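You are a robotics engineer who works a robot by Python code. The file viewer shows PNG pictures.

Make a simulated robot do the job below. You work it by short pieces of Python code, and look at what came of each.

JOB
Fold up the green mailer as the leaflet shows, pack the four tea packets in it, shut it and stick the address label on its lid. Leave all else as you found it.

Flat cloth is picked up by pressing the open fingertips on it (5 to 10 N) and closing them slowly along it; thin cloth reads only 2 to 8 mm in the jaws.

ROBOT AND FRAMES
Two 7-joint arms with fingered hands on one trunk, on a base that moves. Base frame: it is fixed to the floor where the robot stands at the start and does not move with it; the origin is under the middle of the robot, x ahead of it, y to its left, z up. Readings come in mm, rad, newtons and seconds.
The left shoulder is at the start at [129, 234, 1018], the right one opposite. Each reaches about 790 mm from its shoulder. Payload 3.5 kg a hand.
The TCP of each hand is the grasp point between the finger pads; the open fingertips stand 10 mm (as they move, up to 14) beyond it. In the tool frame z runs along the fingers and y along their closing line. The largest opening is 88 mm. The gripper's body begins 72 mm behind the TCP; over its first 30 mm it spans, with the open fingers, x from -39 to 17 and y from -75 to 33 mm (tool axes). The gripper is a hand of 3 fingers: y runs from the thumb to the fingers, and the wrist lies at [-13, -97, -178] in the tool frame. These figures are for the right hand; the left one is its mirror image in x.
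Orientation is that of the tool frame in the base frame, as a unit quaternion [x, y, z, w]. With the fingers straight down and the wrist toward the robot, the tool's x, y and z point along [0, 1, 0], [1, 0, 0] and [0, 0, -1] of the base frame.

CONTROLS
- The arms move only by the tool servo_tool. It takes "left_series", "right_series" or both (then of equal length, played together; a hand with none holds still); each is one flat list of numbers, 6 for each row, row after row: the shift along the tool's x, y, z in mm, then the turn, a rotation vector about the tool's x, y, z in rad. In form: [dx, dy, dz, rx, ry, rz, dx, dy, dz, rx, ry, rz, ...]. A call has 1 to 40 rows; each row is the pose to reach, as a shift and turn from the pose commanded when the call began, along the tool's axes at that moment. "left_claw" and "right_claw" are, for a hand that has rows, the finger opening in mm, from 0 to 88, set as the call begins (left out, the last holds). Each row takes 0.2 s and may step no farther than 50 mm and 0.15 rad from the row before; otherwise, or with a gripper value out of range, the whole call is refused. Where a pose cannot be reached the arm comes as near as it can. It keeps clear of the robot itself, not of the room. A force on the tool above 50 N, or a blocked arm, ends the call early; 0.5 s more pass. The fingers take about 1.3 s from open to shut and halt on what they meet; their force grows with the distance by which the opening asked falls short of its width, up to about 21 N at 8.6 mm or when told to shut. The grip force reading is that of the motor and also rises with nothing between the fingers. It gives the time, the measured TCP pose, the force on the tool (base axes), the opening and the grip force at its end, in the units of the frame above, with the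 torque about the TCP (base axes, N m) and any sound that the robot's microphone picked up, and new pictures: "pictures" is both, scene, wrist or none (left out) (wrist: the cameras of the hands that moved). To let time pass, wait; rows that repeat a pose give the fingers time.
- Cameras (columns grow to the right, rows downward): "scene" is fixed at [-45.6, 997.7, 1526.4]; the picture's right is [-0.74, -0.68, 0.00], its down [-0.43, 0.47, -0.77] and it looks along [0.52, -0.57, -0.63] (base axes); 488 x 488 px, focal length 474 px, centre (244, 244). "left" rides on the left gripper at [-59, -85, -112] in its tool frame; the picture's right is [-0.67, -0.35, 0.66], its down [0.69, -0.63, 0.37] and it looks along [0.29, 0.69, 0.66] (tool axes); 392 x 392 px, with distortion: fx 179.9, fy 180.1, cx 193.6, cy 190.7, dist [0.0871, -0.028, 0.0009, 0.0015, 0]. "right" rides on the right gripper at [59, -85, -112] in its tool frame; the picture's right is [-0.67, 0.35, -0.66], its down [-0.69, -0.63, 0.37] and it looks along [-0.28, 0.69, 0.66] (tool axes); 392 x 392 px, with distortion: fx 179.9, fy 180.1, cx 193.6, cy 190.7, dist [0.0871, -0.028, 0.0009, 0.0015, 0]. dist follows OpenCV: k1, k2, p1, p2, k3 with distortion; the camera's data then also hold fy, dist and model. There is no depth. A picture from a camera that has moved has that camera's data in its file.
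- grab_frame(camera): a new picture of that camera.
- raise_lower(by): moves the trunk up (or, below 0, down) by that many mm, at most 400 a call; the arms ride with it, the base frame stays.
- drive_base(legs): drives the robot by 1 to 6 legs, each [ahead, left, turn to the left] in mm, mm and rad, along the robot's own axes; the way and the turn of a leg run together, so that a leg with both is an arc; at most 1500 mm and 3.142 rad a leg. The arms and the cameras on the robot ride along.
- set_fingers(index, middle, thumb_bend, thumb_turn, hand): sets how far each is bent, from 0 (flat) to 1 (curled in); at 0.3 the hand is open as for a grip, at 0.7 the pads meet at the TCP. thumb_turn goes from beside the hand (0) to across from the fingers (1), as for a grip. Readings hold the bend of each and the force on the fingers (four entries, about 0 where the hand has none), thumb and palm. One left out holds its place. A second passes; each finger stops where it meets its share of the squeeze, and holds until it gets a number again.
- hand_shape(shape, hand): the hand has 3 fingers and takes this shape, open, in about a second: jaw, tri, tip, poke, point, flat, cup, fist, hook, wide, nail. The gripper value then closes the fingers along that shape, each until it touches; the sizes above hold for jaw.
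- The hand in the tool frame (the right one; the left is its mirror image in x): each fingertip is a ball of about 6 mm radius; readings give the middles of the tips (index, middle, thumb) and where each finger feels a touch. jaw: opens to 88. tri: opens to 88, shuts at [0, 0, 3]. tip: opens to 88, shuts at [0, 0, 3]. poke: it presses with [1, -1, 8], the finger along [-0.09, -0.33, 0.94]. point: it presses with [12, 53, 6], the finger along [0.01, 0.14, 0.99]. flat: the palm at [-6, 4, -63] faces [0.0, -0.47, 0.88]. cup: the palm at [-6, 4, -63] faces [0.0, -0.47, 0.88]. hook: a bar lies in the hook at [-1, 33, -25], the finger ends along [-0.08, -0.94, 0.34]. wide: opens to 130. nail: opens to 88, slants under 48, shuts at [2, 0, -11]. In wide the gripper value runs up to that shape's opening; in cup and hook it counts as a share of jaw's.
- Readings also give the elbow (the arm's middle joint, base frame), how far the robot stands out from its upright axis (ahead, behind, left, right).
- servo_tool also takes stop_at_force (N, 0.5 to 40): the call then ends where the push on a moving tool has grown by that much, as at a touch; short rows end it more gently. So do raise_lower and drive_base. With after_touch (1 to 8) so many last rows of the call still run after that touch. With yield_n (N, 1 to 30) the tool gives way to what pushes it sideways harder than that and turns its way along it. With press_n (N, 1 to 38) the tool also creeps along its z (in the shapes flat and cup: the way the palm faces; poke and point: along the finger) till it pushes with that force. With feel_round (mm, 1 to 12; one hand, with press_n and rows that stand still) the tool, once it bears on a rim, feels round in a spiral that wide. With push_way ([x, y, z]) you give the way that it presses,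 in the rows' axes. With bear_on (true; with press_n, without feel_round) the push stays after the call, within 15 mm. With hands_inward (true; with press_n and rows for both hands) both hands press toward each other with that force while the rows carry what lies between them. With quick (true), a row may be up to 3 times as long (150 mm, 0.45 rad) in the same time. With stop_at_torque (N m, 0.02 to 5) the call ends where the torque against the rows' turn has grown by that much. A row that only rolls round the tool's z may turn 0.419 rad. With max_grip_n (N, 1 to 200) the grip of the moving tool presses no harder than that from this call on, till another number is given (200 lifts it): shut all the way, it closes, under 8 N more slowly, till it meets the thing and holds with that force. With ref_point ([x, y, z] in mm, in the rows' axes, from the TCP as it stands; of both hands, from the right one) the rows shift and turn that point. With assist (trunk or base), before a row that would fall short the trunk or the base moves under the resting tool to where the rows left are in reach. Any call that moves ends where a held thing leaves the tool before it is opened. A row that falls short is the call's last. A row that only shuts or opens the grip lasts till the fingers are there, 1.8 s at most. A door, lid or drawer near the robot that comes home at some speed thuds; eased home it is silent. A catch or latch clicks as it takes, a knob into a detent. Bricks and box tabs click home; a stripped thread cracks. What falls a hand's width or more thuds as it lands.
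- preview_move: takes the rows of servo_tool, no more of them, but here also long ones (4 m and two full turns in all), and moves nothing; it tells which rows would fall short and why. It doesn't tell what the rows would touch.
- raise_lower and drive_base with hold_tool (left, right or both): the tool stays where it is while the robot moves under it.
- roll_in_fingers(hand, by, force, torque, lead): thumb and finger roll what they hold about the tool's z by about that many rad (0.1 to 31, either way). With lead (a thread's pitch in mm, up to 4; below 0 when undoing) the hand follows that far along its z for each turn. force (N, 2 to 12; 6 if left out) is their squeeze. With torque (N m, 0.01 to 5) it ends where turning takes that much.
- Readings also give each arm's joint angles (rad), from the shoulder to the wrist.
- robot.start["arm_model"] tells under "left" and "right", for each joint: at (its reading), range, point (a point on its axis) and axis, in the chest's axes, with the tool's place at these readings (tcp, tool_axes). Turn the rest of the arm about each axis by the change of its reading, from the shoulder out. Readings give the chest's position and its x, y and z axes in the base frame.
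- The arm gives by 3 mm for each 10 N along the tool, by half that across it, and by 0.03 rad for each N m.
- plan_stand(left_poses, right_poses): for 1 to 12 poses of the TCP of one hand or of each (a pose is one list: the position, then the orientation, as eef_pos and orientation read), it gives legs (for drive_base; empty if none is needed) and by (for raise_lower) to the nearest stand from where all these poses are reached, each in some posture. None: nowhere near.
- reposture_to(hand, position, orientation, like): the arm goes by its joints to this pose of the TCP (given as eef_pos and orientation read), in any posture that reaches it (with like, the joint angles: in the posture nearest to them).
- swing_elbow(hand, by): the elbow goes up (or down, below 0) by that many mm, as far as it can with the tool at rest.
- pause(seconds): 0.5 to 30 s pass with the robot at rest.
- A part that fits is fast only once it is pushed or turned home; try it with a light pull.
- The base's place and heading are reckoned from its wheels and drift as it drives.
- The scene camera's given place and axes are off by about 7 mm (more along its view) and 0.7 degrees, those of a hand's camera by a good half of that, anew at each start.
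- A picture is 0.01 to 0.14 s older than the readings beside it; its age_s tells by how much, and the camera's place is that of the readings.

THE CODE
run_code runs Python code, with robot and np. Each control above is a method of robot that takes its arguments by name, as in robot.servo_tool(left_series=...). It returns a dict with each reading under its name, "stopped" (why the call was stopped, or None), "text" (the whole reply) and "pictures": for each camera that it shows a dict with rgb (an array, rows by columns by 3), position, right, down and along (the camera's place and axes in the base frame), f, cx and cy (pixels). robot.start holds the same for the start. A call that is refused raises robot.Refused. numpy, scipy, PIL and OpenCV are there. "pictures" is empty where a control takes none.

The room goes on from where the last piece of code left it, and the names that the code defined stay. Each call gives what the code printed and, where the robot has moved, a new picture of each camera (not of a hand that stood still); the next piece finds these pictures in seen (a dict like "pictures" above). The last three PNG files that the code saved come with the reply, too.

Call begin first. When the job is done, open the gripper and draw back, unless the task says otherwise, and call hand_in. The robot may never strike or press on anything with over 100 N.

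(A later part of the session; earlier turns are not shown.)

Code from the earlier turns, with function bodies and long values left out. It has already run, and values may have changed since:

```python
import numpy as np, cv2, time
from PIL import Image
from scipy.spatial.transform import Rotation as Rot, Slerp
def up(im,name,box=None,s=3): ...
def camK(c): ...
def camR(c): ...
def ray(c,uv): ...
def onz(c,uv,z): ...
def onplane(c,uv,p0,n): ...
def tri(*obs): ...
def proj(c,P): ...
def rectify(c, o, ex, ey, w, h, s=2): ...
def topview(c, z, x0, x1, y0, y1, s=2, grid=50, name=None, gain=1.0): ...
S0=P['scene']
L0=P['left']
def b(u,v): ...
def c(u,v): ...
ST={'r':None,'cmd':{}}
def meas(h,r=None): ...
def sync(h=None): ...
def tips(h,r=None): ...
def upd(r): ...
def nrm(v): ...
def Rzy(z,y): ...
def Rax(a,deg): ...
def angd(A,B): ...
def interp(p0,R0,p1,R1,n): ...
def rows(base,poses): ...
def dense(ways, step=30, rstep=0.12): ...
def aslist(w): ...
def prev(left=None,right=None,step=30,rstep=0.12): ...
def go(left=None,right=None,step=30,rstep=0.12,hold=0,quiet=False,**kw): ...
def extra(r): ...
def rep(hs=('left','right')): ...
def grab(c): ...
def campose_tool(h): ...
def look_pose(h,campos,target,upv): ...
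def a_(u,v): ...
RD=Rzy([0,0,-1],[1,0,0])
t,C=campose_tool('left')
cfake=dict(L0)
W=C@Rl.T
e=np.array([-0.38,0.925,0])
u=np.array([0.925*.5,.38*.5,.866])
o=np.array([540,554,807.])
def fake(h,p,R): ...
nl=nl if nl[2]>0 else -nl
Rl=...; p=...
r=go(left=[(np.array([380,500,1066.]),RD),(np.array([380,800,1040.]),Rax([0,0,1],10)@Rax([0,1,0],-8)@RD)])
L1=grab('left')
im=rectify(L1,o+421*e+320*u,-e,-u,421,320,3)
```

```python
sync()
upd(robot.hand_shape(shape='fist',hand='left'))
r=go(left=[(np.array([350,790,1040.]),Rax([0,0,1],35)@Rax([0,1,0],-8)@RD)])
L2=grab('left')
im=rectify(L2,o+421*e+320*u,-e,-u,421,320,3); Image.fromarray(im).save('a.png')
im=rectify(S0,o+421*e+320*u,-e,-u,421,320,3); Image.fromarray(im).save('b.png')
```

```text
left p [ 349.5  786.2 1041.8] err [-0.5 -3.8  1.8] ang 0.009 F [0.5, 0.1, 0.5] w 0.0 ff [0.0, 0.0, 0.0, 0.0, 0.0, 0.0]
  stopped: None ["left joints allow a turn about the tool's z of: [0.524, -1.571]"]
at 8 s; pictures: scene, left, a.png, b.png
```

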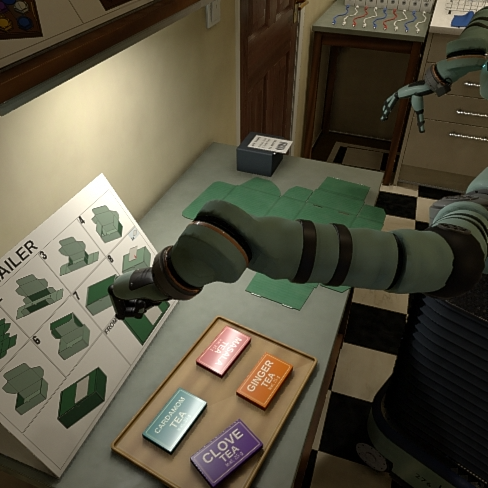

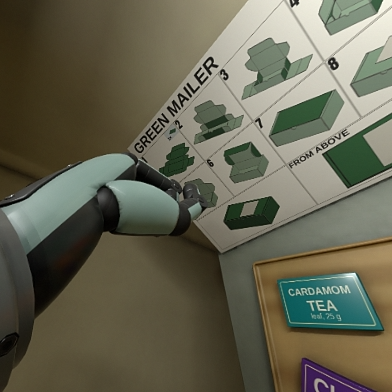

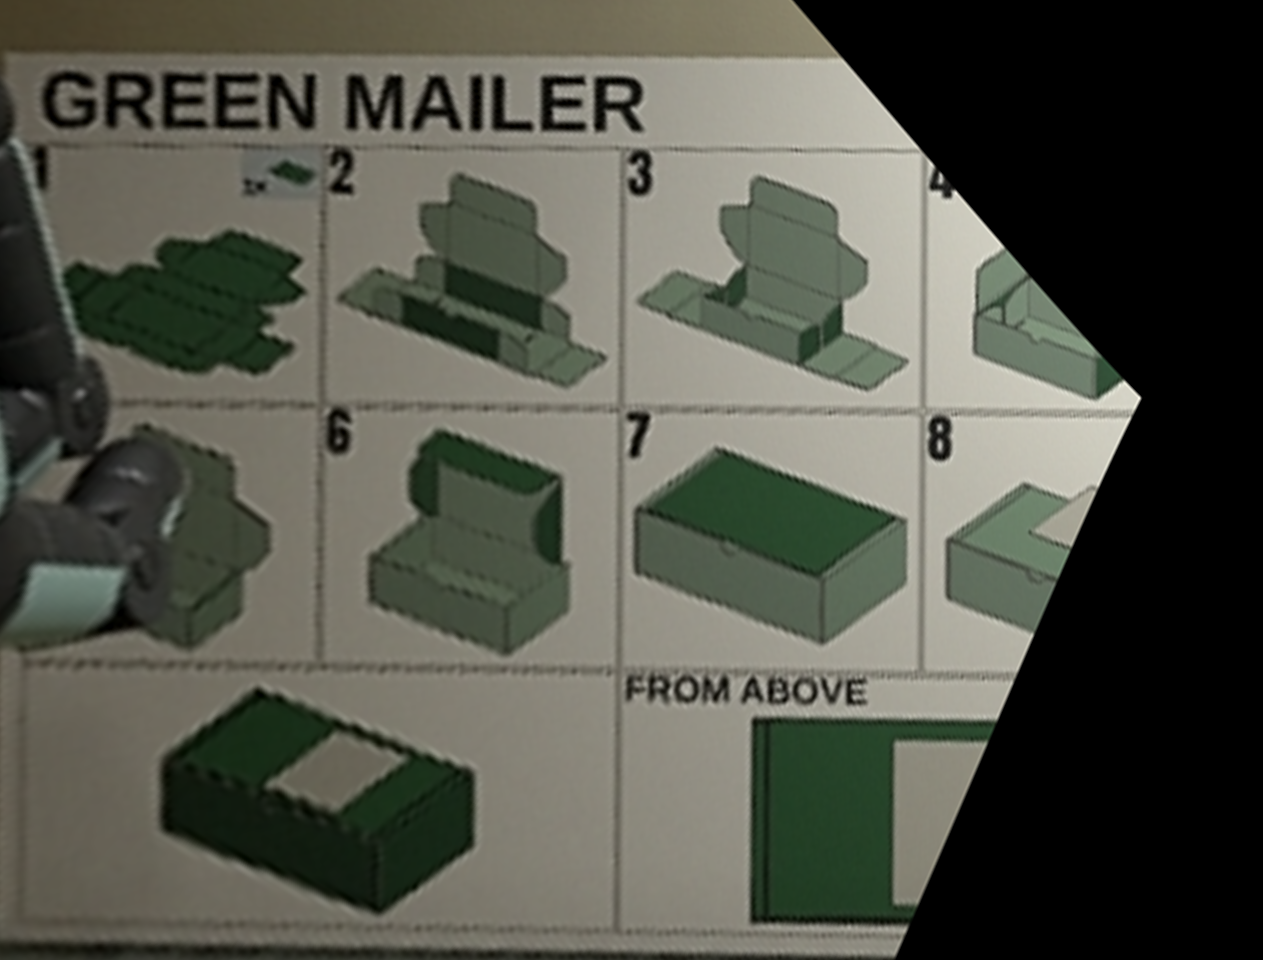

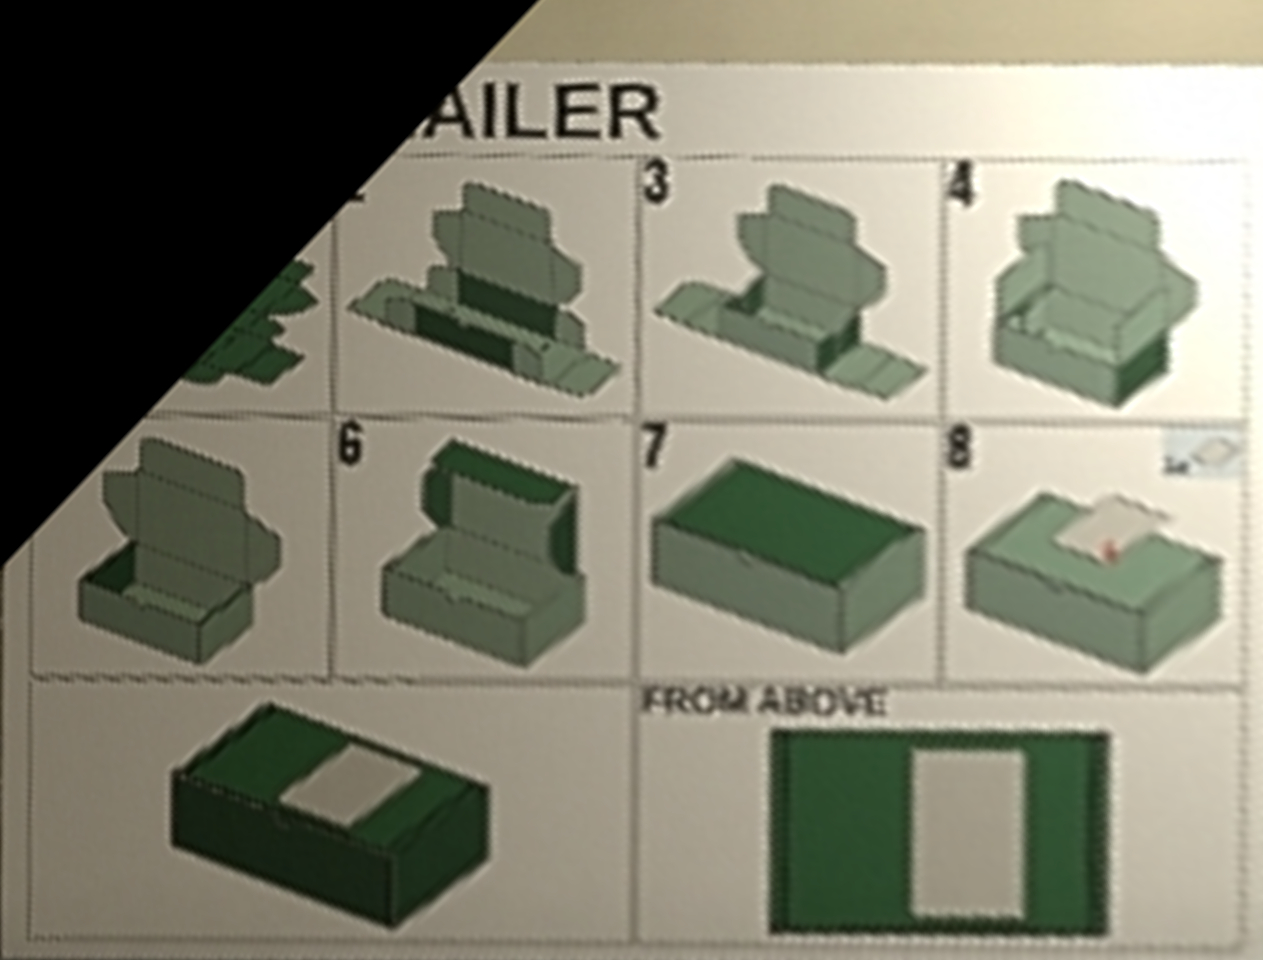

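```python
lib3 = r'''
from scipy.optimize import least_squares
AM=robot.start['arm_model']
def chest(r=None):
    r=r or ST['r']; A=np.array(r['chest axes']).T; U,_,V=np.linalg.svd(A)
    return np.array(r['chest position'],float),U@V
def fk(h,q,ch=None):
    m=AM[h]; c,A=ch or chest()
    R=np.eye(3); t=np.zeros(3); pts=[]; axs=[]
    for i in range(7):
        a=nrm(m['axis'][i]); p=np.array(m['point'][i])
        pts.append(R@p+t); axs.append(R@a)
        Ri=Rot.from_rotvec(a*(q[i]-m['at'][i])).as_matrix()
        t=R@(p-Ri@p)+t; R=R@Ri
    P=R@np.array(m['tcp'])+t; T=R@np.array(m['tool_axes']).T
    return c+A@P, A@T, c+np.array(pts)@A.T, np.array(axs)@A.T
def ik(h,p,R,q0,ch=None,wq=0.5):
    lo,hi=np.array(AM[h]['range']).T; q0=np.clip(q0,lo+1e-3,hi-1e-3)
    def f(q):
        P,T,_,_=fk(h,q,ch); return np.r_[P-p,200*Rot.from_matrix(R.T@T).as_rotvec(),wq*(q-q0)]
    s=least_squares(f,q0,bounds=(lo,hi),max_nfev=60)
    e=s.fun; return s.x,np.linalg.norm(e[:3]),np.linalg.norm(e[3:6])/200
def qs(h): return np.array(ST['r'][h+'_joint angles'])
def margin(h,q=None):
    q=qs(h) if q is None else q
    lo,hi=np.array(AM[h]['range']).T; return np.minimum(q-lo,hi-q)
'''
open('lib3.py','w').write(lib3); exec(lib3)
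for h in ('left','right'):
    P_,T,pts,ax=fk(h,qs(h)); print(h,qs(h),P_,meas(h)[0],angd(T,meas(h)[1])); print(pts)
sync()
W=[(np.array([350,600,1080.]),Rax([0,0,1],14)@RD),(np.array([400,350,1040.]),Rax([0,0,1],0)@RD)]
print(prev(left=W))
r=go(left=W)
print(qs('left'),ST['r']['left_elbow'])
upd(robot.hand_shape(shape='jaw',hand='left'))
```

```text
left [ 1.482  2.281 -1.295  1.026  2.44  -1.196  0.089] [ 345.272  785.462 1044.47 ] [ 349.5  786.2 1041.8] 0.004637733499399417
[[ 102.842  173.882 1001.932]
 [ 127.081  235.838 1012.074]
 [ 101.781  314.148 1049.498]
 [  70.133  505.627 1136.757]
 [ 110.082  587.716 1166.353]
 [ 239.916  726.348 1207.441]
 [ 271.585  748.76  1168.456]]
right [ 2.494  1.052 -1.307  2.283 -2.096  1.95  -1.993] [ 396.765  -50.168 1027.732] [ 400.6  -49.4 1026. ] 0.00483736725487554
[[ 102.848 -172.218 1002.2  ]
 [ 125.032 -228.959 1030.938]
 [ 184.457 -272.343 1083.392]
 [ 332.41  -348.256 1216.132]
 [ 335.708 -252.882 1225.936]
 [ 299.348  -62.965 1205.265]
 [ 332.599  -62.962 1161.453]]
every row is in reach
left fingertips at the last pose, as now bent (base frame): [[395.0, 346.0, 1088.0], [393.0, 358.0, 1088.0], [414.0, 333.0, 1056.0]]
left p [ 399.9  350.5 1039.7] err [-0.1  0.5 -0.3] ang 0.009 F [-0.1, -0.1, 1.0] w 0.0 ff [0.0, 0.0, 0.1, 0.1, 0.0, 0.0]
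  stopped: None ["left joints allow a turn about the tool's z of: [0.873, -0.698]"]
[ 1.703  2.274 -0.803  2.302  2.358 -1.501  1.073] [60.5, 503.6, 1135.6]
at 13 s; pictures: scene, left
```

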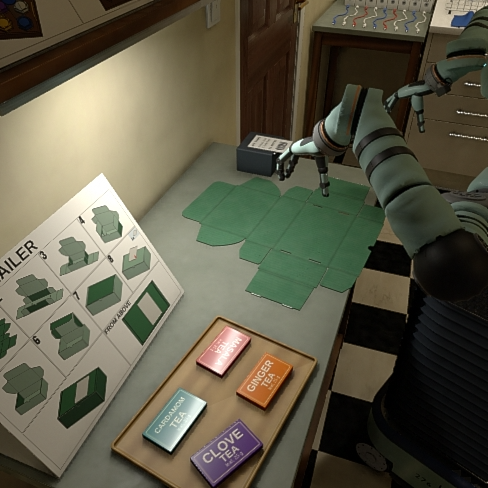

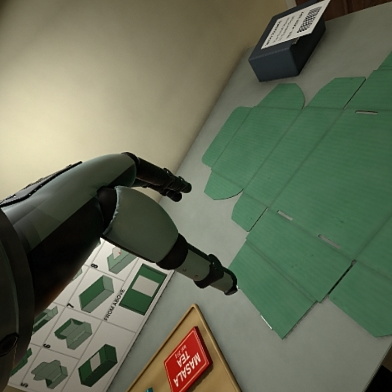

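```python
S2=grab('scene'); L3=grab('left')
topview(S2,806,250,850,-150,520,s=1.8,name='a.png',gain=1.4)
topview(L3,806,250,850,-150,520,s=1.8,name='b.png',gain=1.4)
```

```text
at 15 s; pictures: a.png, b.png
```

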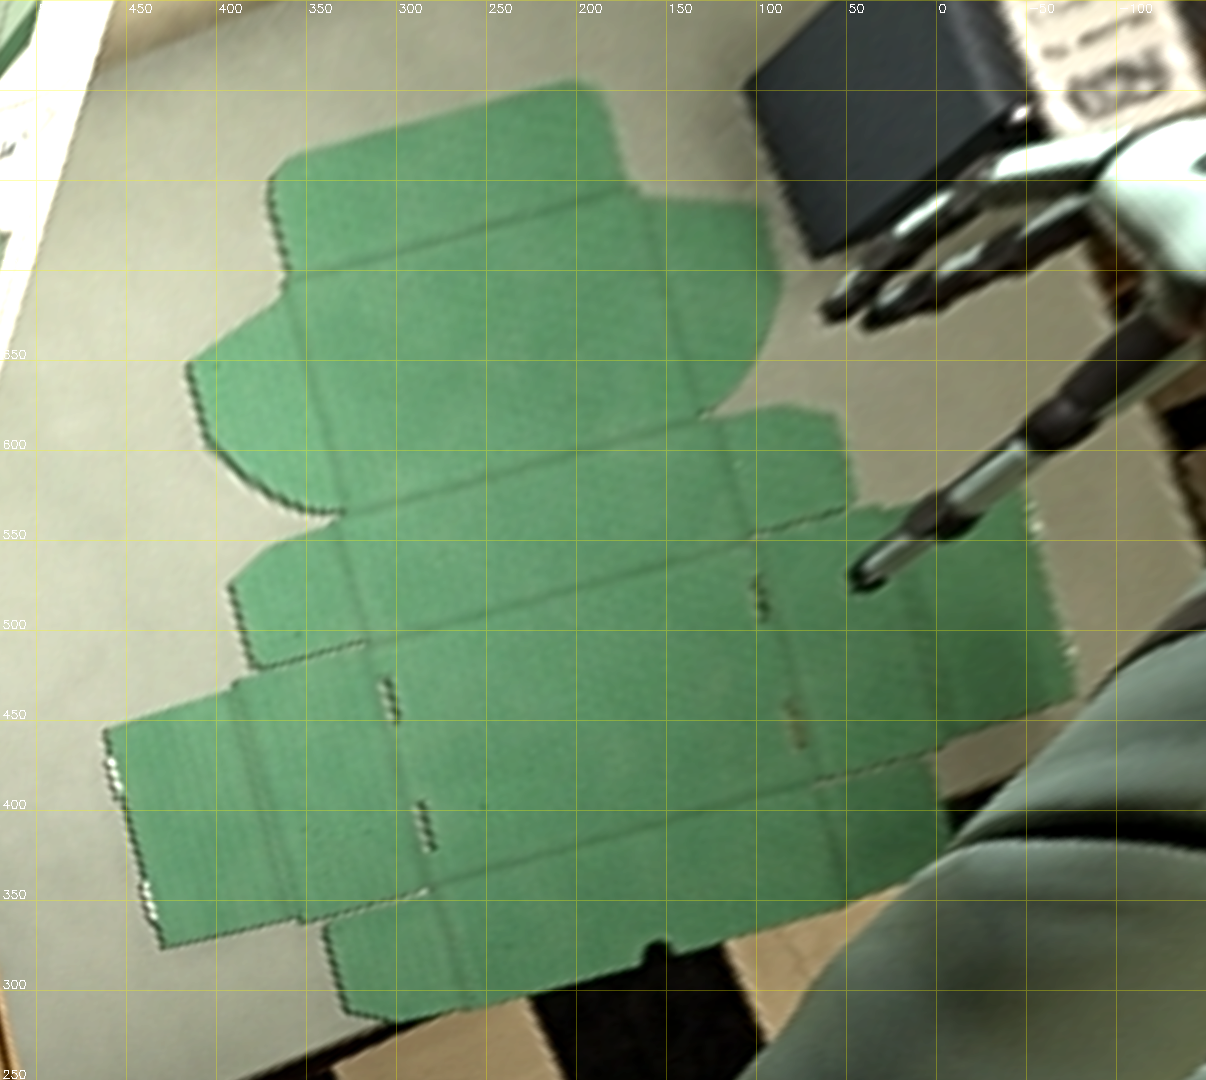

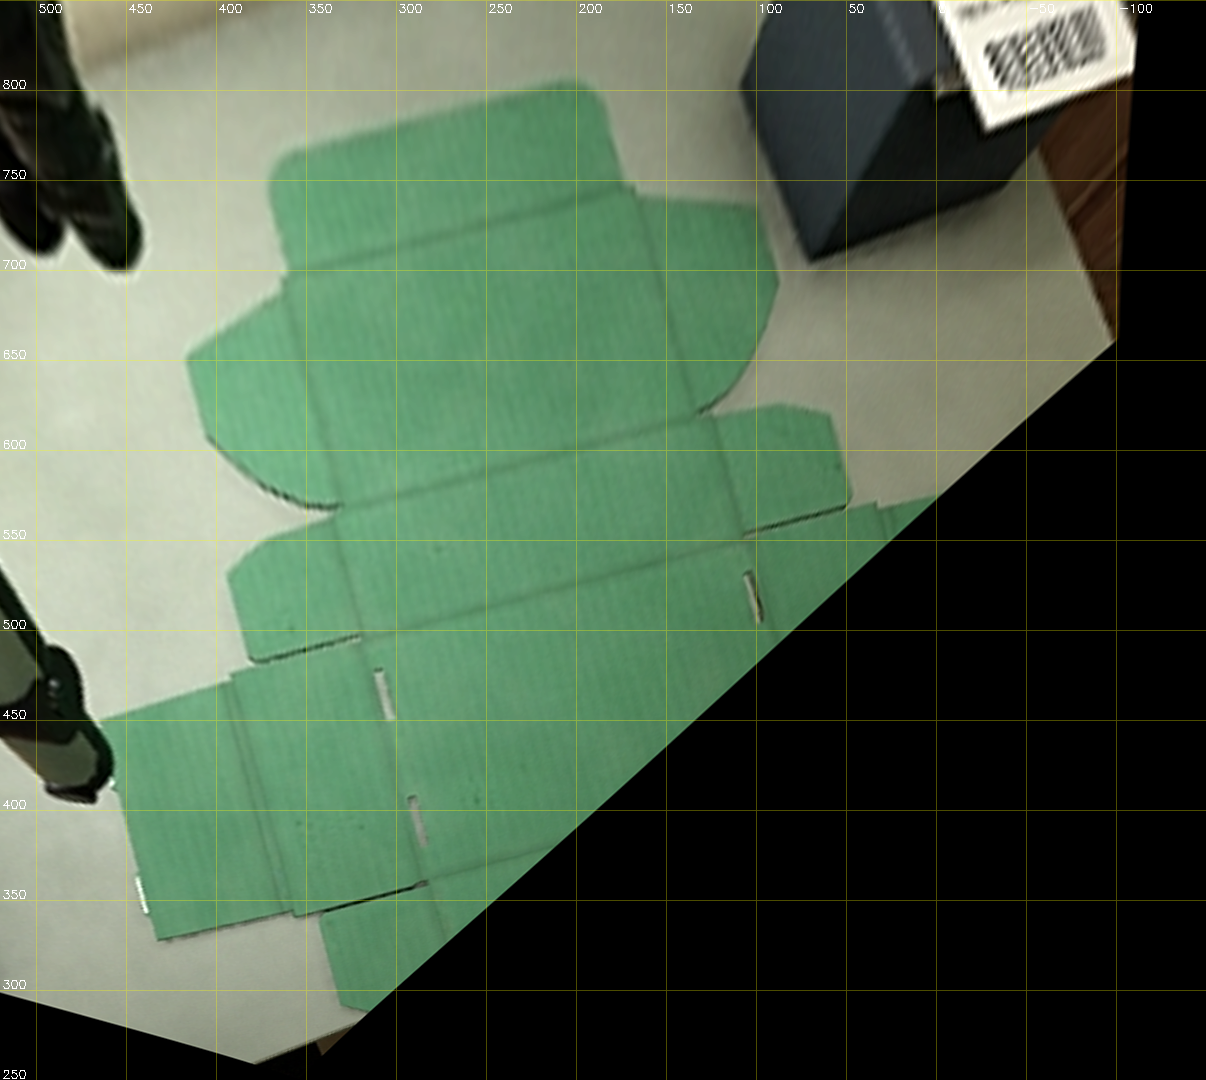

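```python
W=[(np.array([330,560,1080.]),Rax([0,0,1],40)@RD),(np.array([130,680,1080.]),Rax([0,0,1],110)@RD),(np.array([-20,650,1080.]),Rax([0,0,1],150)@RD)]
print(prev(left=W))
```

```text
left hand would fall short: row 15, 16, 17, 18, 19, 20, 21, 22, 23, 24, 25 (row 15: joint 2, 6 at its end (1 is at the shoulder); short by 11.0 mm and 0.052 rad; another posture of the arm reaches the last pose; with assist the robot looks for a place from which the rows are in reach)
left fingertips at the last pose, as now bent (base frame): [[-60.0, 679.0, 1074.0], [-69.0, 668.0, 1074.0], [22.0, 625.0, 1077.0]]
at 17 s; pictures: scene
```

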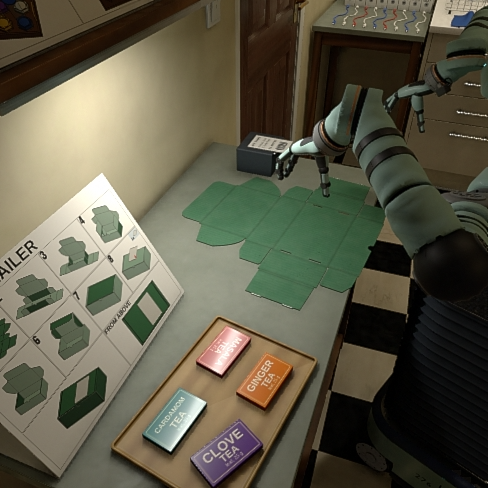

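```python
W=[(np.array([330,560,1080.]),Rax([0,0,1],40)@RD),(np.array([160,680,1080.]),Rax([0,1,0],25)@Rax([0,0,1],80)@RD)]
t_=prev(left=W); print(t_)
if 'every row' in t_:
    go(left=W); print(qs('left'))
    L4=grab('left'); print(L4['along'])
    topview(L4,0,-1000,600,-600,1500,s=0.5,grid=200,name='a.png',gain=1.6)
```

```text
every row is in reach
left fingertips at the last pose, as now bent (base frame): [[170.0, 727.0, 1070.0], [158.0, 731.0, 1076.0], [151.0, 631.0, 1081.0]]
left p [ 157.9  680.5 1078.2] err [-2.1  0.5 -1.8] ang 0.008 F [0.3, 0.4, -0.3] w 81.4 ff [0.1, 0.1, 0.1, 0.1, 0.0, 0.0]
  stopped: None ["left joints allow a turn about the tool's z of: [1.222, -1.396]"]
[ 1.888  2.567 -1.164  1.707  2.255 -2.653  1.67 ]
[-0.417  0.734 -0.536]
at 23 s; pictures: scene, left, a.png
```

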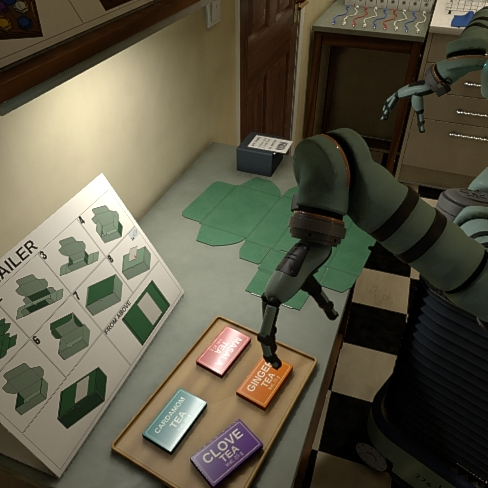

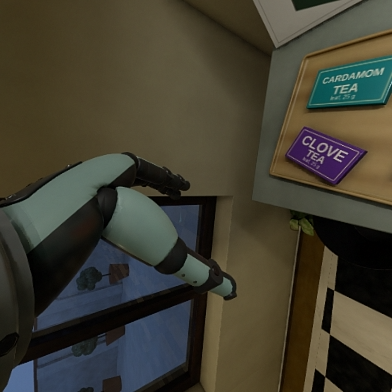

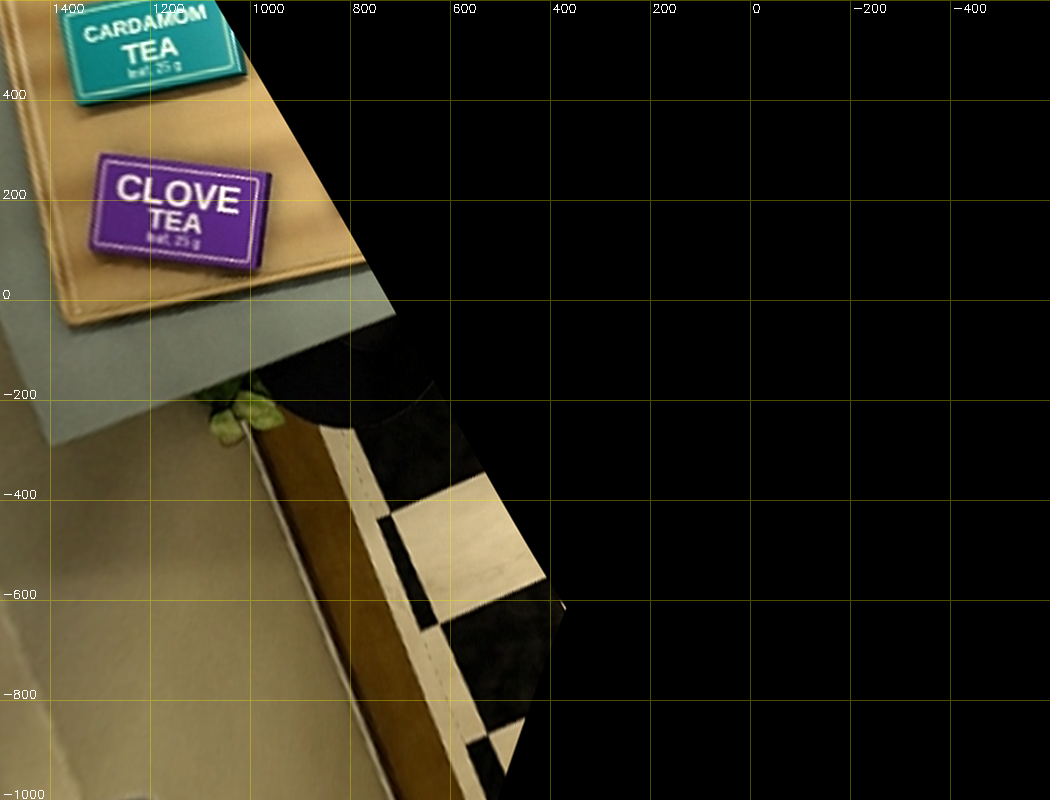

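```python
W=[(np.array([330,560,1080.]),Rax([0,0,1],40)@RD),(np.array([450,300,1060.]),RD)]
go(left=W,left_claw=88)
r=upd(robot.drive_base(legs=[[-68,63,0],[0,0,0.241]])); sync(); print(extra(r), r['robot x, y, heading'])
r=upd(robot.raise_lower(by=100)); sync(); print(r['text'])
```

```text
left p [ 449.1  297.8 1060.4] err [-0.9 -2.2  0.4] ang 0.004 F [0.4, 0.0, -0.5] w 81.4 ff [0.1, 0.0, 0.0, 0.0, 0.1, 0.0]
  stopped: None ["left joints allow a turn about the tool's z of: [1.047, -1.047]"]
['the right wrist leant on something, up to 6 N'] [-69.1, 61.2, 0.244]
t: 32.4
left_eef_pos: [294.8, 463.9, 1159.1]
left_orientation: [0.614, 0.789, 0.0, 0.003]
left_wrist_force: [0.0, -1.6, -0.9]
left_wrist_torque: [-0.02, -0.02, 0.0]
left_gripper_width: 81.4
left_finger_force: 0.1
left_shape: jaw
left_bend: [0.31, 0.3, 0.35, 0.97]
left_finger forces: [0.1, 0.1, 0.0, 0.0, 0.0, 0.0]
left_fingertips: [[-4.6, 48.0, 3.3], [9.1, 50.0, 2.9], [-0.4, -50.0, 1.2]]
left_joint angles: [1.621, 1.714, -0.833, 2.105, 2.164, -1.765, 1.412]
left_elbow: [-30.9, 597.2, 1235.9]
right_eef_pos: [332.9, 113.8, 1124.7]
right_orientation: [0.615, 0.789, -0.001, 0.0]
right_wrist_force: [0.1, 0.5, -0.1]
right_wrist_torque: [0.01, 0.03, -0.04]
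right_gripper_width: 87.5
right_finger_force: 0.1
right_shape: jaw
right_bend: [0.3, 0.3, 0.3, 0.97]
right_finger forces: [0.1, 0.0, 0.0, 0.0, 0.0, 0.0]
right_fingertips: [[4.6, 48.2, 1.4], [-9.0, 49.9, 3.5], [-0.2, -50.1, 1.2]]
right_joint angles: [2.33, 1.018, -1.457, 2.201, -2.1, 1.747, -1.981]
right_elbow: [291.6, -206.0, 1335.3]
trunk travel left (down, up): [-207.0, 248.0]
robot x, y, heading: [-69.2, 61.3, 0.243]
stands out: [514.0, 248.0, 579.0, 407.0]
chest position: [-45.6, 70.2, 1128.2]
chest axes: [[0.9565, 0.2389, -0.1673], [-0.2425, 0.9702, -0.001], [0.162, 0.0415, 0.9859]]
at 32 s; pictures: scene, right, left
```

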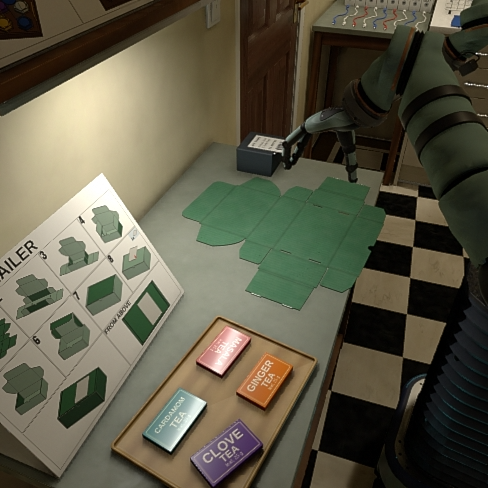

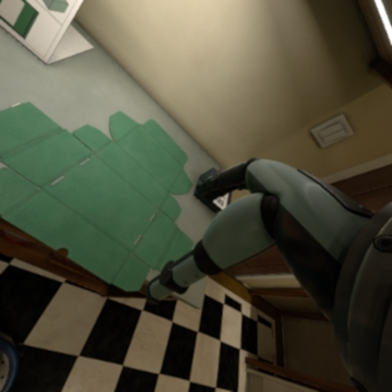

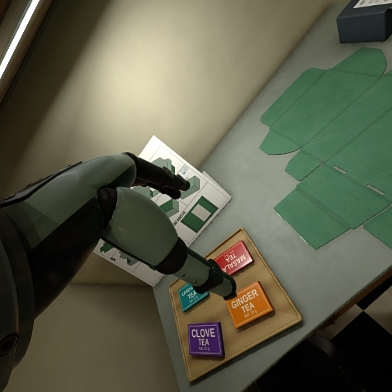

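```python
lib4 = r'''
BF={'o':np.array([456.,194.,806.]),'th':14.0}
def RB(): return Rax([0,0,1],BF['th'])
def Wp(*p):
    p=np.array(p[0] if len(p)==1 else p,float); return BF['o']+p@RB().T
def Bp(p): return (np.array(p,float)-BF['o'])@RB()
def Ori(yaw=0,pitch=0,roll=0,spin=0):
    # fingers down, wrist to robot; spin about tool z first, then roll (about u; + = fingers point left), pitch (+ = fingers point ahead), yaw
    return Rax([0,0,1],yaw)@Rax([0,1,0],-pitch)@Rax([1,0,0],roll)@Rax([0,0,1],spin)@RD
def PB(p,R,off=(0,0,0)):
    Rw=RB()@R; return (Wp(p)-Rw@np.array(off,float),Rw)
def curB(h,cmd=False):
    p,R=ST['cmd'][h] if cmd else meas(h); return Bp(p),RB().T@R
def tipsB(h): return Bp(tips(h))
def FB(h): return np.array(ST['r'][h+'_wrist_force'])@RB()
def rep(hs=('left','right')):
    r=ST['r']
    for h in hs:
        p,R=meas(h); c=ST['cmd'][h]
        print(h[0].upper(),Bp(p).round(1),'err',((p-c[0])@RB()).round(1),'%.3f'%angd(R,c[1]),'F',FB(h).round(1),'w',r[h+'_gripper_width'],'ff',r[h+'_finger forces'],'jm %.2f'%margin(h).min(), 'tips',tipsB(h).round(0).tolist())
    e=[l for l in extra(r) if 'joints allow a turn' not in l]
    if r['stopped'] or e: print('  stopped:',r['stopped'],e)
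def viewB(c,z=0,u0=-200,u1=380,v0=-300,v1=300,s=1.5,grid=50,name=None,gain=1.3):
    R=RB(); im=rectify(c,Wp(u1,v1,z),-R[:,1],-R[:,0],v1-v0,u1-u0,s)
    im=np.clip(im.astype(float)*gain,0,255).astype(np.uint8)
    if grid:
        ov=im.copy()
        us=range(int(np.ceil(u0/grid)*grid),int(u1)+1,grid); vs=range(int(np.ceil(v0/grid)*grid),int(v1)+1,grid)
        for x in us: r=int(round((u1-x)*s));cv2.line(ov,(0,r),(im.shape[1],r),(255,255,0),1)
        for y in vs: r=int(round((v1-y)*s));cv2.line(ov,(r,0),(r,im.shape[0]),(255,255,0),1)
        im=cv2.addWeighted(ov,0.25,im,0.75,0)
        for x in us: cv2.putText(im,str(x),(2,int((u1-x)*s)-2),0,0.4,(255,255,255),1)
        for y in vs: cv2.putText(im,str(y),(int((v1-y)*s)+2,12),0,0.4,(255,255,255),1)
    if name: Image.fromarray(im).save(name)
    return im
'''
open('lib4.py','w').write(lib4); exec(lib4)
rep()
def mir(p,yaw=0,pitch=0,roll=0): return PB((p[0],-p[1],p[2]),Ori(-yaw,pitch,-roll))
views=[((-60,230,230),0,-10,0),((-20,200,150),-25,0,0),((40,260,130),-50,0,0),((60,200,200),-10,-20,0),((-100,180,110),-15,10,0)]
WL=[PB(v[0],Ori(*v[1:])) for v in views]; WR=[mir(*v) for v in views]
print(prev(left=WL,right=WR))
for h,Wx in (('left',WL),('right',WR)):
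    q=qs(h)
    for p,R in Wx:
        q,e1,e2=ik(h,p,R,q); print(h,q.round(2),round(e1,1),Bp(fk(h,q)[2][3]).round())
```

```text
L [-91.1 300.9 353.1] err [0. 0. 0.] 0.000 F [-0.4 -1.6 -0.9] w 81.4 ff [0.1, 0.1, 0.0, 0.0, 0.0, 0.0] jm 0.41 tips [[-43.0, 296.0, 350.0], [-41.0, 310.0, 350.0], [-141.0, 300.0, 352.0]]
R [-138.8  -48.   318.7] err [0. 0. 0.] 0.000 F [ 0.2  0.5 -0.1] w 87.5 ff [0.1, 0.0, 0.0, 0.0, 0.0, 0.0] jm 0.31 tips [[-91.0, -43.0, 317.0], [-89.0, -57.0, 315.0], [-189.0, -48.0, 318.0]]
right hand would fall short: row 14, 15, 16, 17, 18, 19, 20, 21, 22, 30 (row 14: joint 7 at its end (1 is at the shoulder); short by 8.0 mm and 0.035 rad; another posture of the arm reaches the last pose; with assist the robot looks for a place from which the rows are in reach)
left fingertips at the last pose, as now bent (base frame): [[362.0, 338.0, 923.0], [364.0, 352.0, 923.0], [265.0, 345.0, 907.0]]
right fingertips at the last pose, as now bent (base frame): [[441.0, 22.0, 924.0], [449.0, 10.0, 923.0], [358.0, -30.0, 908.0]]
left [ 1.51  1.39 -1.01  2.08  1.94 -1.75  1.61] 0.0 [-286.  478.  384.]
left [ 1.21  1.28 -0.95  2.03  1.53 -1.26  1.01] 0.0 [-279.  479.  318.]
left [ 1.07  1.14 -0.71  1.54  1.96 -1.3  -0.  ] 0.0 [-270.  465.  273.]
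left [ 1.59  0.95 -1.1   1.34  1.99 -1.78  1.1 ] 0.0 [-197.  385.  355.]
left [ 0.91  1.29 -0.87  2.46  1.01 -1.45  1.62] 0.0 [-314.  496.  271.]
right [ 2.01  1.45 -1.64  2.09 -2.04  1.41 -2.44] 0.0 [-303. -466.  452.]
right [ 1.75  1.38 -1.64  2.04 -2.13  0.88 -2.56] 0.0 [-278. -465.  408.]
right [ 2.14  1.24 -2.36  1.81 -1.58  0.21 -3.  ] 18.6 [-262. -425.  464.]
right [ 2.16  0.94 -2.1   1.34 -1.37  1.14 -3.  ] 0.0 [-213. -346.  475.]
right [ 1.16  1.39 -1.15  2.45 -2.86  1.28 -2.18] 3.1 [-306. -496.  323.]
at 34 s; pictures: scene
```

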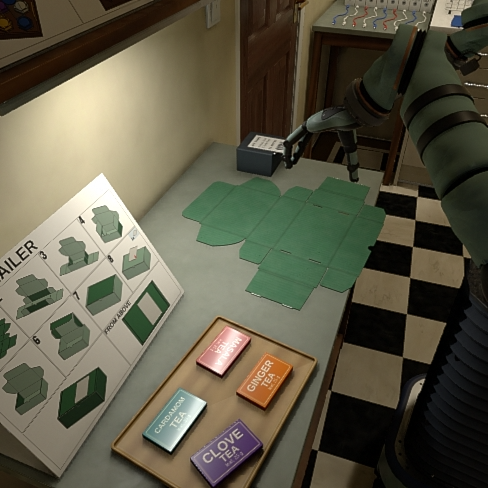

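```python
tgt=PB((-90,-300,340),Ori())
go(right=tgt)
q,e1,e2=ik('right',*tgt,qs('left')); print(q,e1,e2, qs('right'))
r=upd(robot.reposture_to(hand='right',position=list(map(float,tgt[0])),orientation=list(map(float,Rot.from_matrix(tgt[1]).as_quat())),like=list(map(float,q)))); sync(); rep(); print(qs('right'))
print(prev(left=WL,right=WR))
```

```text
R [ -91.8 -300.6  342.5] err [-1.8 -0.6  2.5] 0.003 F [-0.2  0.5  0.1] w 87.5 ff [0.1, 0.0, 0.0, 0.1, 0.0, 0.0] jm 0.25 tips [[-44.0, -296.0, 341.0], [-42.0, -310.0, 339.0], [-142.0, -301.0, 341.0]]
[ 1.585  1.704 -0.846  2.106  2.115 -1.725  1.393] 0.00012021822202519442 9.432540091669094e-07 [ 2.175  1.777 -1.503  2.136 -1.977  1.576 -2.754]
L [-92.3 299.6 354.8] err [0. 0. 0.] 0.000 F [ 0.  -0.2  0.5] w 81.4 ff [0.0, 0.0, 0.0, 0.0, 0.1, 0.0] jm 0.41 tips [[-44.0, 295.0, 352.0], [-42.0, 309.0, 352.0], [-142.0, 299.0, 353.0]]
R [ -89.1 -300.   341.8] err [0. 0. 0.] 0.000 F [0.2 0.3 0.3] w 87.9 ff [0.0, 0.0, 0.1, 0.0, 0.0, 0.0] jm 0.39 tips [[-41.0, -295.0, 340.0], [-39.0, -309.0, 338.0], [-139.0, -300.0, 341.0]]
[ 1.604  1.726 -0.86   2.124  2.121 -1.716  1.395]
every row is in reach
left fingertips at the last pose, as now bent (base frame): [[362.0, 340.0, 921.0], [364.0, 354.0, 921.0], [265.0, 346.0, 906.0]]
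right fingertips at the last pose, as now bent (base frame): [[441.0, 23.0, 921.0], [449.0, 11.0, 920.0], [358.0, -29.0, 905.0]]
at 44 s; pictures: scene, right
```

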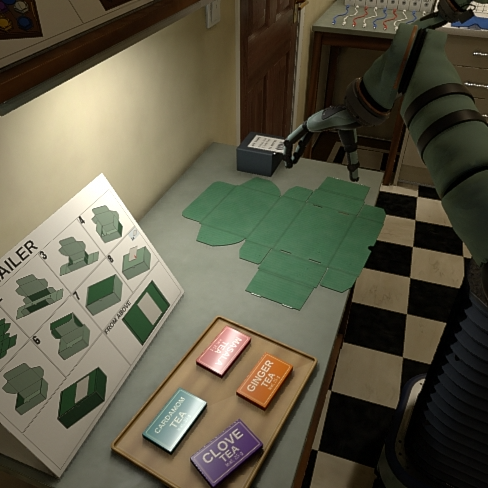

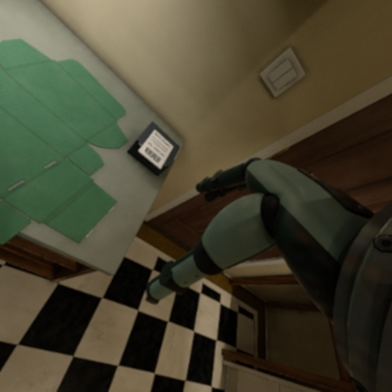

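```python
CAL=[]
for a,b_ in zip(WL,WR):
    r=go(left=a,right=b_,hold=2,quiet=True)
    upd(robot.pause(seconds=0.5))
    CAL.append(('left',grab('left'))); CAL.append(('right',grab('right')))
rep()
ims=[viewB(c_,s=0.6,grid=100) for h,c_ in CAL]
Image.fromarray(np.vstack([np.hstack(ims[0::2]),np.hstack(ims[1::2])])).save('a.png')
```

```text
L [-101.7  182.1  109.9] err [-1.7  2.1 -0.1] 0.004 F [-0.4  0.6 -0.3] w 81.4 ff [0.1, 0.0, 0.1, 0.0, 0.0, 0.0] jm 0.03 tips [[-57.0, 165.0, 115.0], [-51.0, 178.0, 116.0], [-149.0, 195.0, 100.0]]
R [-101.6 -178.8  108.2] err [-1.6  1.2 -1.8] 0.004 F [-0.3  0.8  0.4] w 87.9 ff [0.0, 0.1, 0.1, 0.1, 0.0, 0.0] jm 0.03 tips [[-57.0, -162.0, 115.0], [-51.0, -175.0, 113.0], [-149.0, -192.0, 98.0]]
at 61 s; pictures: scene, right, left, a.png
```

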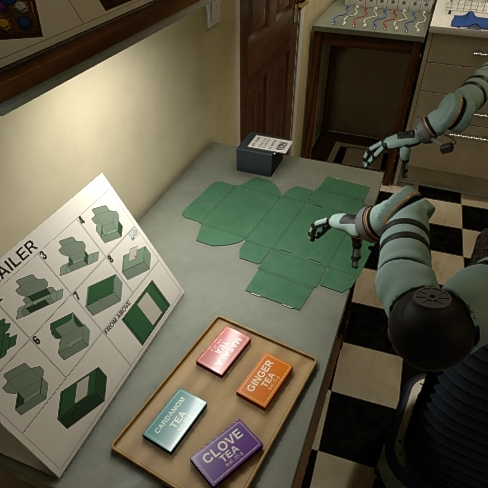

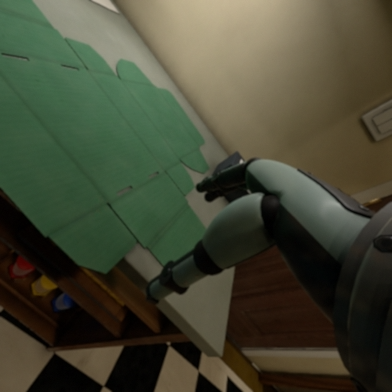

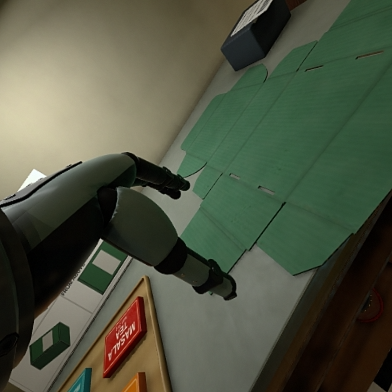

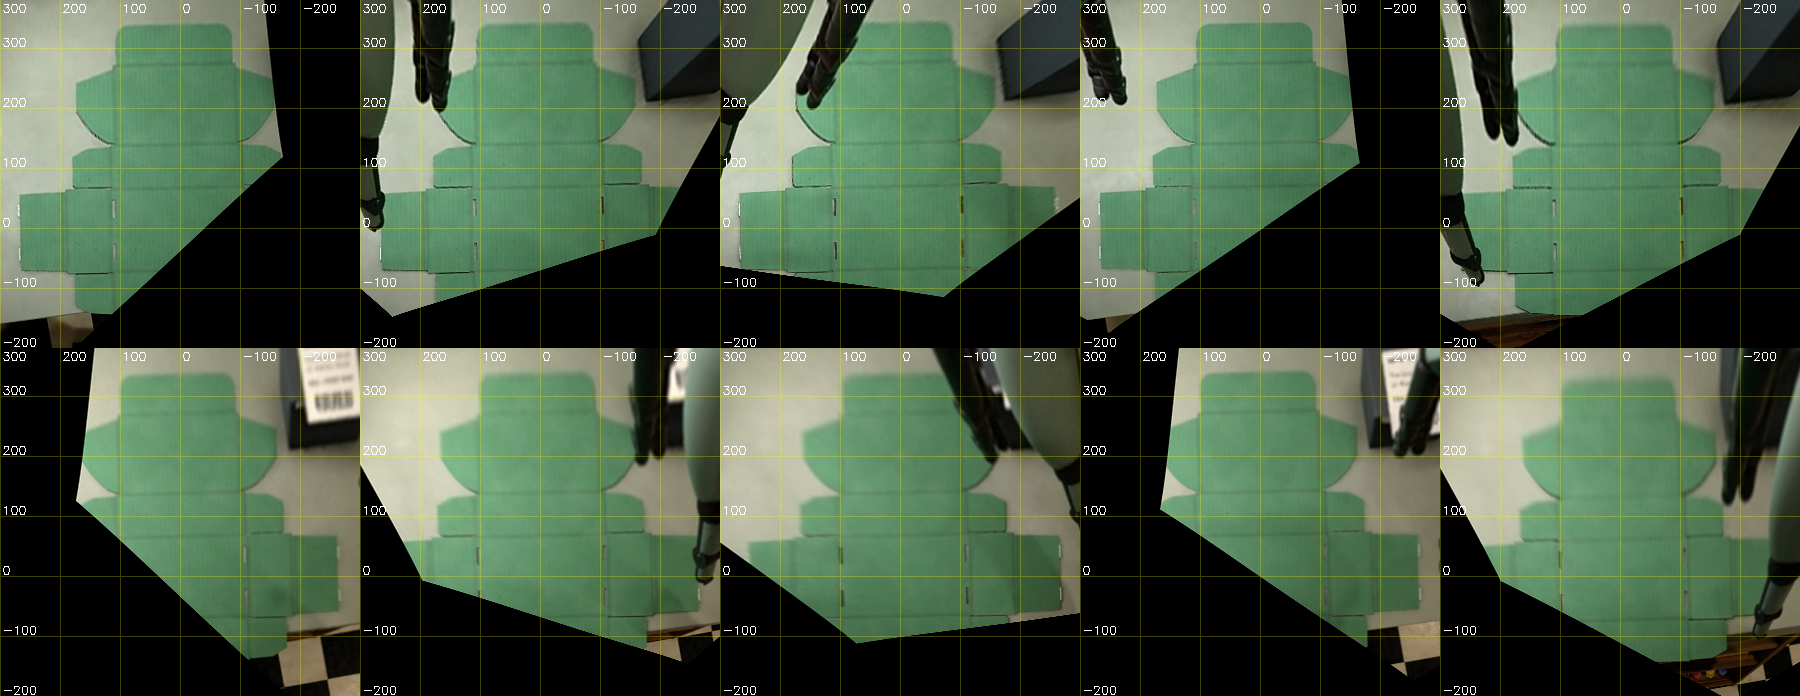

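```python
def green(im):
    f=im.astype(np.float32)+1
    return (f[...,1]-f[...,0])/(f[...,1]+f[...,0])
def patch(c,u,v,half=22,s=2,z=0):
    R=RB(); return rectify(c,Wp(u+half,v+half,z),-R[:,1],-R[:,0],2*half,2*half,s)
feats=[(60,268),(-68,266),(-72,190),(66,185),(120,180),(140,105),(205,173),(240,173),(268,110),(333,103),(336,-80),(272,-88),(250,-155),(205,-157),(143,-100),(122,-167),(72,-178),(65,-262),(-60,-264),(-68,-180),(33,110),(-38,110),(37,-104),(-35,-104),(-140,172),(-125,-175)]
def valid(im):
    g=im.astype(float).sum(2); return (g<130).mean()<0.03
# choose the reference as the nearest valid view
def matches(CALs):
    obs=[]
    for j,(u,v) in enumerate(feats):
        cand=[]
        for i,(h,c_) in enumerate(CALs):
            pa=patch(c_,u,v,30)
            if valid(pa): cand.append((np.linalg.norm(np.array(c_['position'])-Wp(u,v,0))**2/(c_['position'][2]-806)/c_['f']*(1.5 if h=='right' else 1),i,pa))
        if len(cand)<3: continue
        cand.sort(key=lambda x:x[0]); ref=cv2.GaussianBlur(green(patch(CALs[cand[0][1]][1],u,v,17)),(0,0),2)
        for sc,i,pa in cand:
            g=cv2.GaussianBlur(green(pa),(0,0),2)
            m=cv2.matchTemplate(g,ref,cv2.TM_CCOEFF_NORMED); _,mx,_,loc=cv2.minMaxLoc(m)
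            x,y=loc
            if mx<0.85 or x in(0,m.shape[1]-1) or y in (0,m.shape[0]-1): continue
            dx=.5*(m[y,x-1]-m[y,x+1])/(m[y,x-1]-2*m[y,x]+m[y,x+1]); dy=.5*(m[y-1,x]-m[y+1,x])/(m[y-1,x]-2*m[y,x]+m[y+1,x])
            uu=u-((y+dy)-26)/2; vv=v-((x+dx)-26)/2
            obs.append((i,j,proj(CALs[i][1],Wp(uu,vv,0))[0]))
    return obs
def corr(c,x):
    # x: shift in camera axes (mm), rotation in camera axes (rad)
    c2=dict(c); Rm=camR(c); c2['position']=np.array(c['position'])+Rm.T@x[:3]
    Rn=Rot.from_rotvec(x[3:6]).as_matrix()@Rm; c2['right'],c2['down'],c2['along']=Rn; return c2
ALL=CAL+[('scene',S2),('scene',grab('scene'))]
obs=matches(ALL); print(len(obs))
js=sorted({o_[1] for o_ in obs}); 
def res(x,ret=False):
    cx={'left':x[0:6],'right':x[6:12],'scene':x[12:18]}; z=x[18]; pts=x[19:].reshape(-1,2)
    cs=[corr(c_,cx[h]) for h,c_ in ALL]; out=[]
    for i,j,uv in obs:
        k=js.index(j); out+=list(proj(cs[i],Wp(pts[k,0],pts[k,1],z))[0]-uv)
    out=np.array(out)/0.5
    if ret: return out
    pr=np.r_[x[0:3]/3,x[3:6]/.006,x[6:9]/3,x[9:12]/.006,x[12:15]/10,x[15:18]/.015]
    return np.r_[out,pr]
x0=np.r_[np.zeros(19),np.array([feats[j] for j in js],float).ravel()]
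sol=least_squares(res,x0,loss='soft_l1'); x=sol.x
print('L',x[:6],'\nR',x[6:12],'\nS',x[12:18],'z',x[18]); print(np.sqrt(np.mean(res(x0,True)**2))*.5,np.sqrt(np.mean(res(x,True)**2))*.5)
J=sol.jac; print(np.sqrt(np.diag(np.linalg.inv(J.T@J)))[:19])
```

```text
160
L [ 3.553 -0.218  2.08   0.003  0.     0.004] 
R [ 0.084 -1.734 -1.309  0.003  0.001  0.002] 
S [-6.245  0.16  -6.133  0.004 -0.001  0.002] z -5.872588129863321
1.443123693276337 0.34201928564158707
[1.274 0.886 1.422 0.002 0.002 0.002 1.296 1.053 1.466 0.002 0.002 0.002 3.277 3.044 4.234 0.003 0.003 0.002 0.897]
at 63 s; pictures: none, as the robot has not moved
```

```python
BF['o'][2]=800.
upd(robot.hand_shape(shape='poke',hand='left')); upd(robot.hand_shape(shape='poke',hand='right'))
print(ST['r']['left_fingertips'],ST['r']['left_bend'],ST['r']['right_fingertips'])
go(left=PB((0,85,25),Ori(-25)),right=PB((0,-85,25),Ori(25)))
def probe(h,u,v,R,z0=16,z1=0,dz=1.0,thr=0.6,off=(0,0,0)):
    out=[]
    for z in np.arange(z0,z1-0.01,-dz):
        go(**{h:PB((u,v,z),R,off)},quiet=True,hold=1)
        ff=ST['r'][h+'_finger forces']; t=tipsB(h)
        out.append((z,round(t[:,2].min(),1),max(ff),round(FB(h)[2],1)))
        if max(ff)>thr*3: break
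    return out
print(np.array(probe('left',0,85,Ori(-25))))
print(np.array(probe('right',0,-85,Ori(25))))
print(ST['r']['text'])
```

```text
[[-2.2, 0.4, 2.7], [6.9, -2.7, -38.8], [-4.8, -3.3, -34.0]] [0.71, 0.93, 1.0, 1.0] [[1.7, 4.9, 4.6], [-7.9, -2.3, -34.7], [9.3, 2.9, -32.8]]
L [-0.3 86.  24.2] err [-0.3  1.  -0.8] 0.005 F [ 0.4  0.  -0.4] w 0.0 ff [0.0, 0.1, 0.0, 0.1, 0.1, 0.0] jm 0.71 tips [[-1.0, 84.0, 22.0], [0.0, 94.0, 64.0], [-5.0, 83.0, 58.0]]
R [ -1.7 -83.   23.4] err [-1.7  2.  -1.6] 0.005 F [0.  0.2 0.3] w 0.0 ff [0.0, 0.0, 0.1, 0.1, 0.0, 0.1] jm 0.71 tips [[-6.0, -82.0, 23.0], [-1.0, -91.0, 62.0], [-7.0, -80.0, 58.0]]
[[16.  13.7  0.1  0. ]
 [15.  10.9  0.1  0.4]
 [14.   9.8  0.1  0.4]
 [13.  10.1  0.1  0.7]
 [12.   9.9  1.2  0.9]
 [11.   9.8  3.6  3.5]]
[[16.  13.3  0.1  1.2]
 [15.  12.3  0.1  0.9]
 [14.  11.4  0.1 -0.1]
 [13.  11.1  0.1 -0.6]
 [12.  10.   2.2  2.2]]
t: 77.3
left_eef_pos: [434.1, 277.2, 812.6]
left_orientation: [0.772, 0.636, -0.002, 0.002]
left_wrist_force: [1.0, -0.3, 3.4]
left_wrist_torque: [-0.03, -0.05, -0.04]
left_gripper_width: 0.0
left_finger_force: 0.1
left_shape: poke
left_bend: [0.71, 0.93, 1.0, 1.0]
left_finger forces: [3.0, 0.0, 0.0, 0.0, 0.0, 0.0]
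left_fingertips: [[-2.2, 0.4, 2.7], [7.6, -3.0, -40.3], [-4.8, -3.3, -34.0]]
left_touch: [[-3.5, 4.1, 8.9], -, -]
left_joint angles: [1.199, 0.843, -1.246, 1.789, 1.044, -1.145, 1.265]
left_elbow: [150.1, 518.5, 1043.3]
right_eef_pos: [476.3, 113.1, 811.6]
right_orientation: [0.429, 0.903, 0.0, 0.001]
right_wrist_force: [-0.3, 0.3, 2.2]
right_wrist_torque: [0.02, 0.04, -0.02]
right_gripper_width: 0.0
right_finger_force: 0.1
right_shape: poke
right_bend: [0.72, 0.93, 1.0, 1.0]
right_finger forces: [2.2, 0.0, 0.0, 0.1, 0.0, 0.0]
right_fingertips: [[2.4, -3.8, 1.6], [-7.8, -3.2, -38.6], [5.1, -3.4, -34.6]]
right_touch: [[4.5, -0.1, 7.9], -, -]
right_joint angles: [1.201, 0.838, -1.248, 1.784, 1.04, -1.15, 1.264]
right_elbow: [338.6, -234.3, 1045.3]
right joints allow a turn about the tool's z of: [1.396, -2.443]
trunk travel left (down, up): [-207.0, 248.0]
robot x, y, heading: [-69.1, 61.3, 0.243]
stands out: [580.0, 248.0, 451.0, 450.0]
chest position: [-48.0, 69.1, 1128.4]
chest axes: [[0.9569, 0.2392, -0.165], [-0.2425, 0.9701, 0.0], [0.16, 0.04, 0.9863]]
at 77 s; pictures: scene, right, left
```

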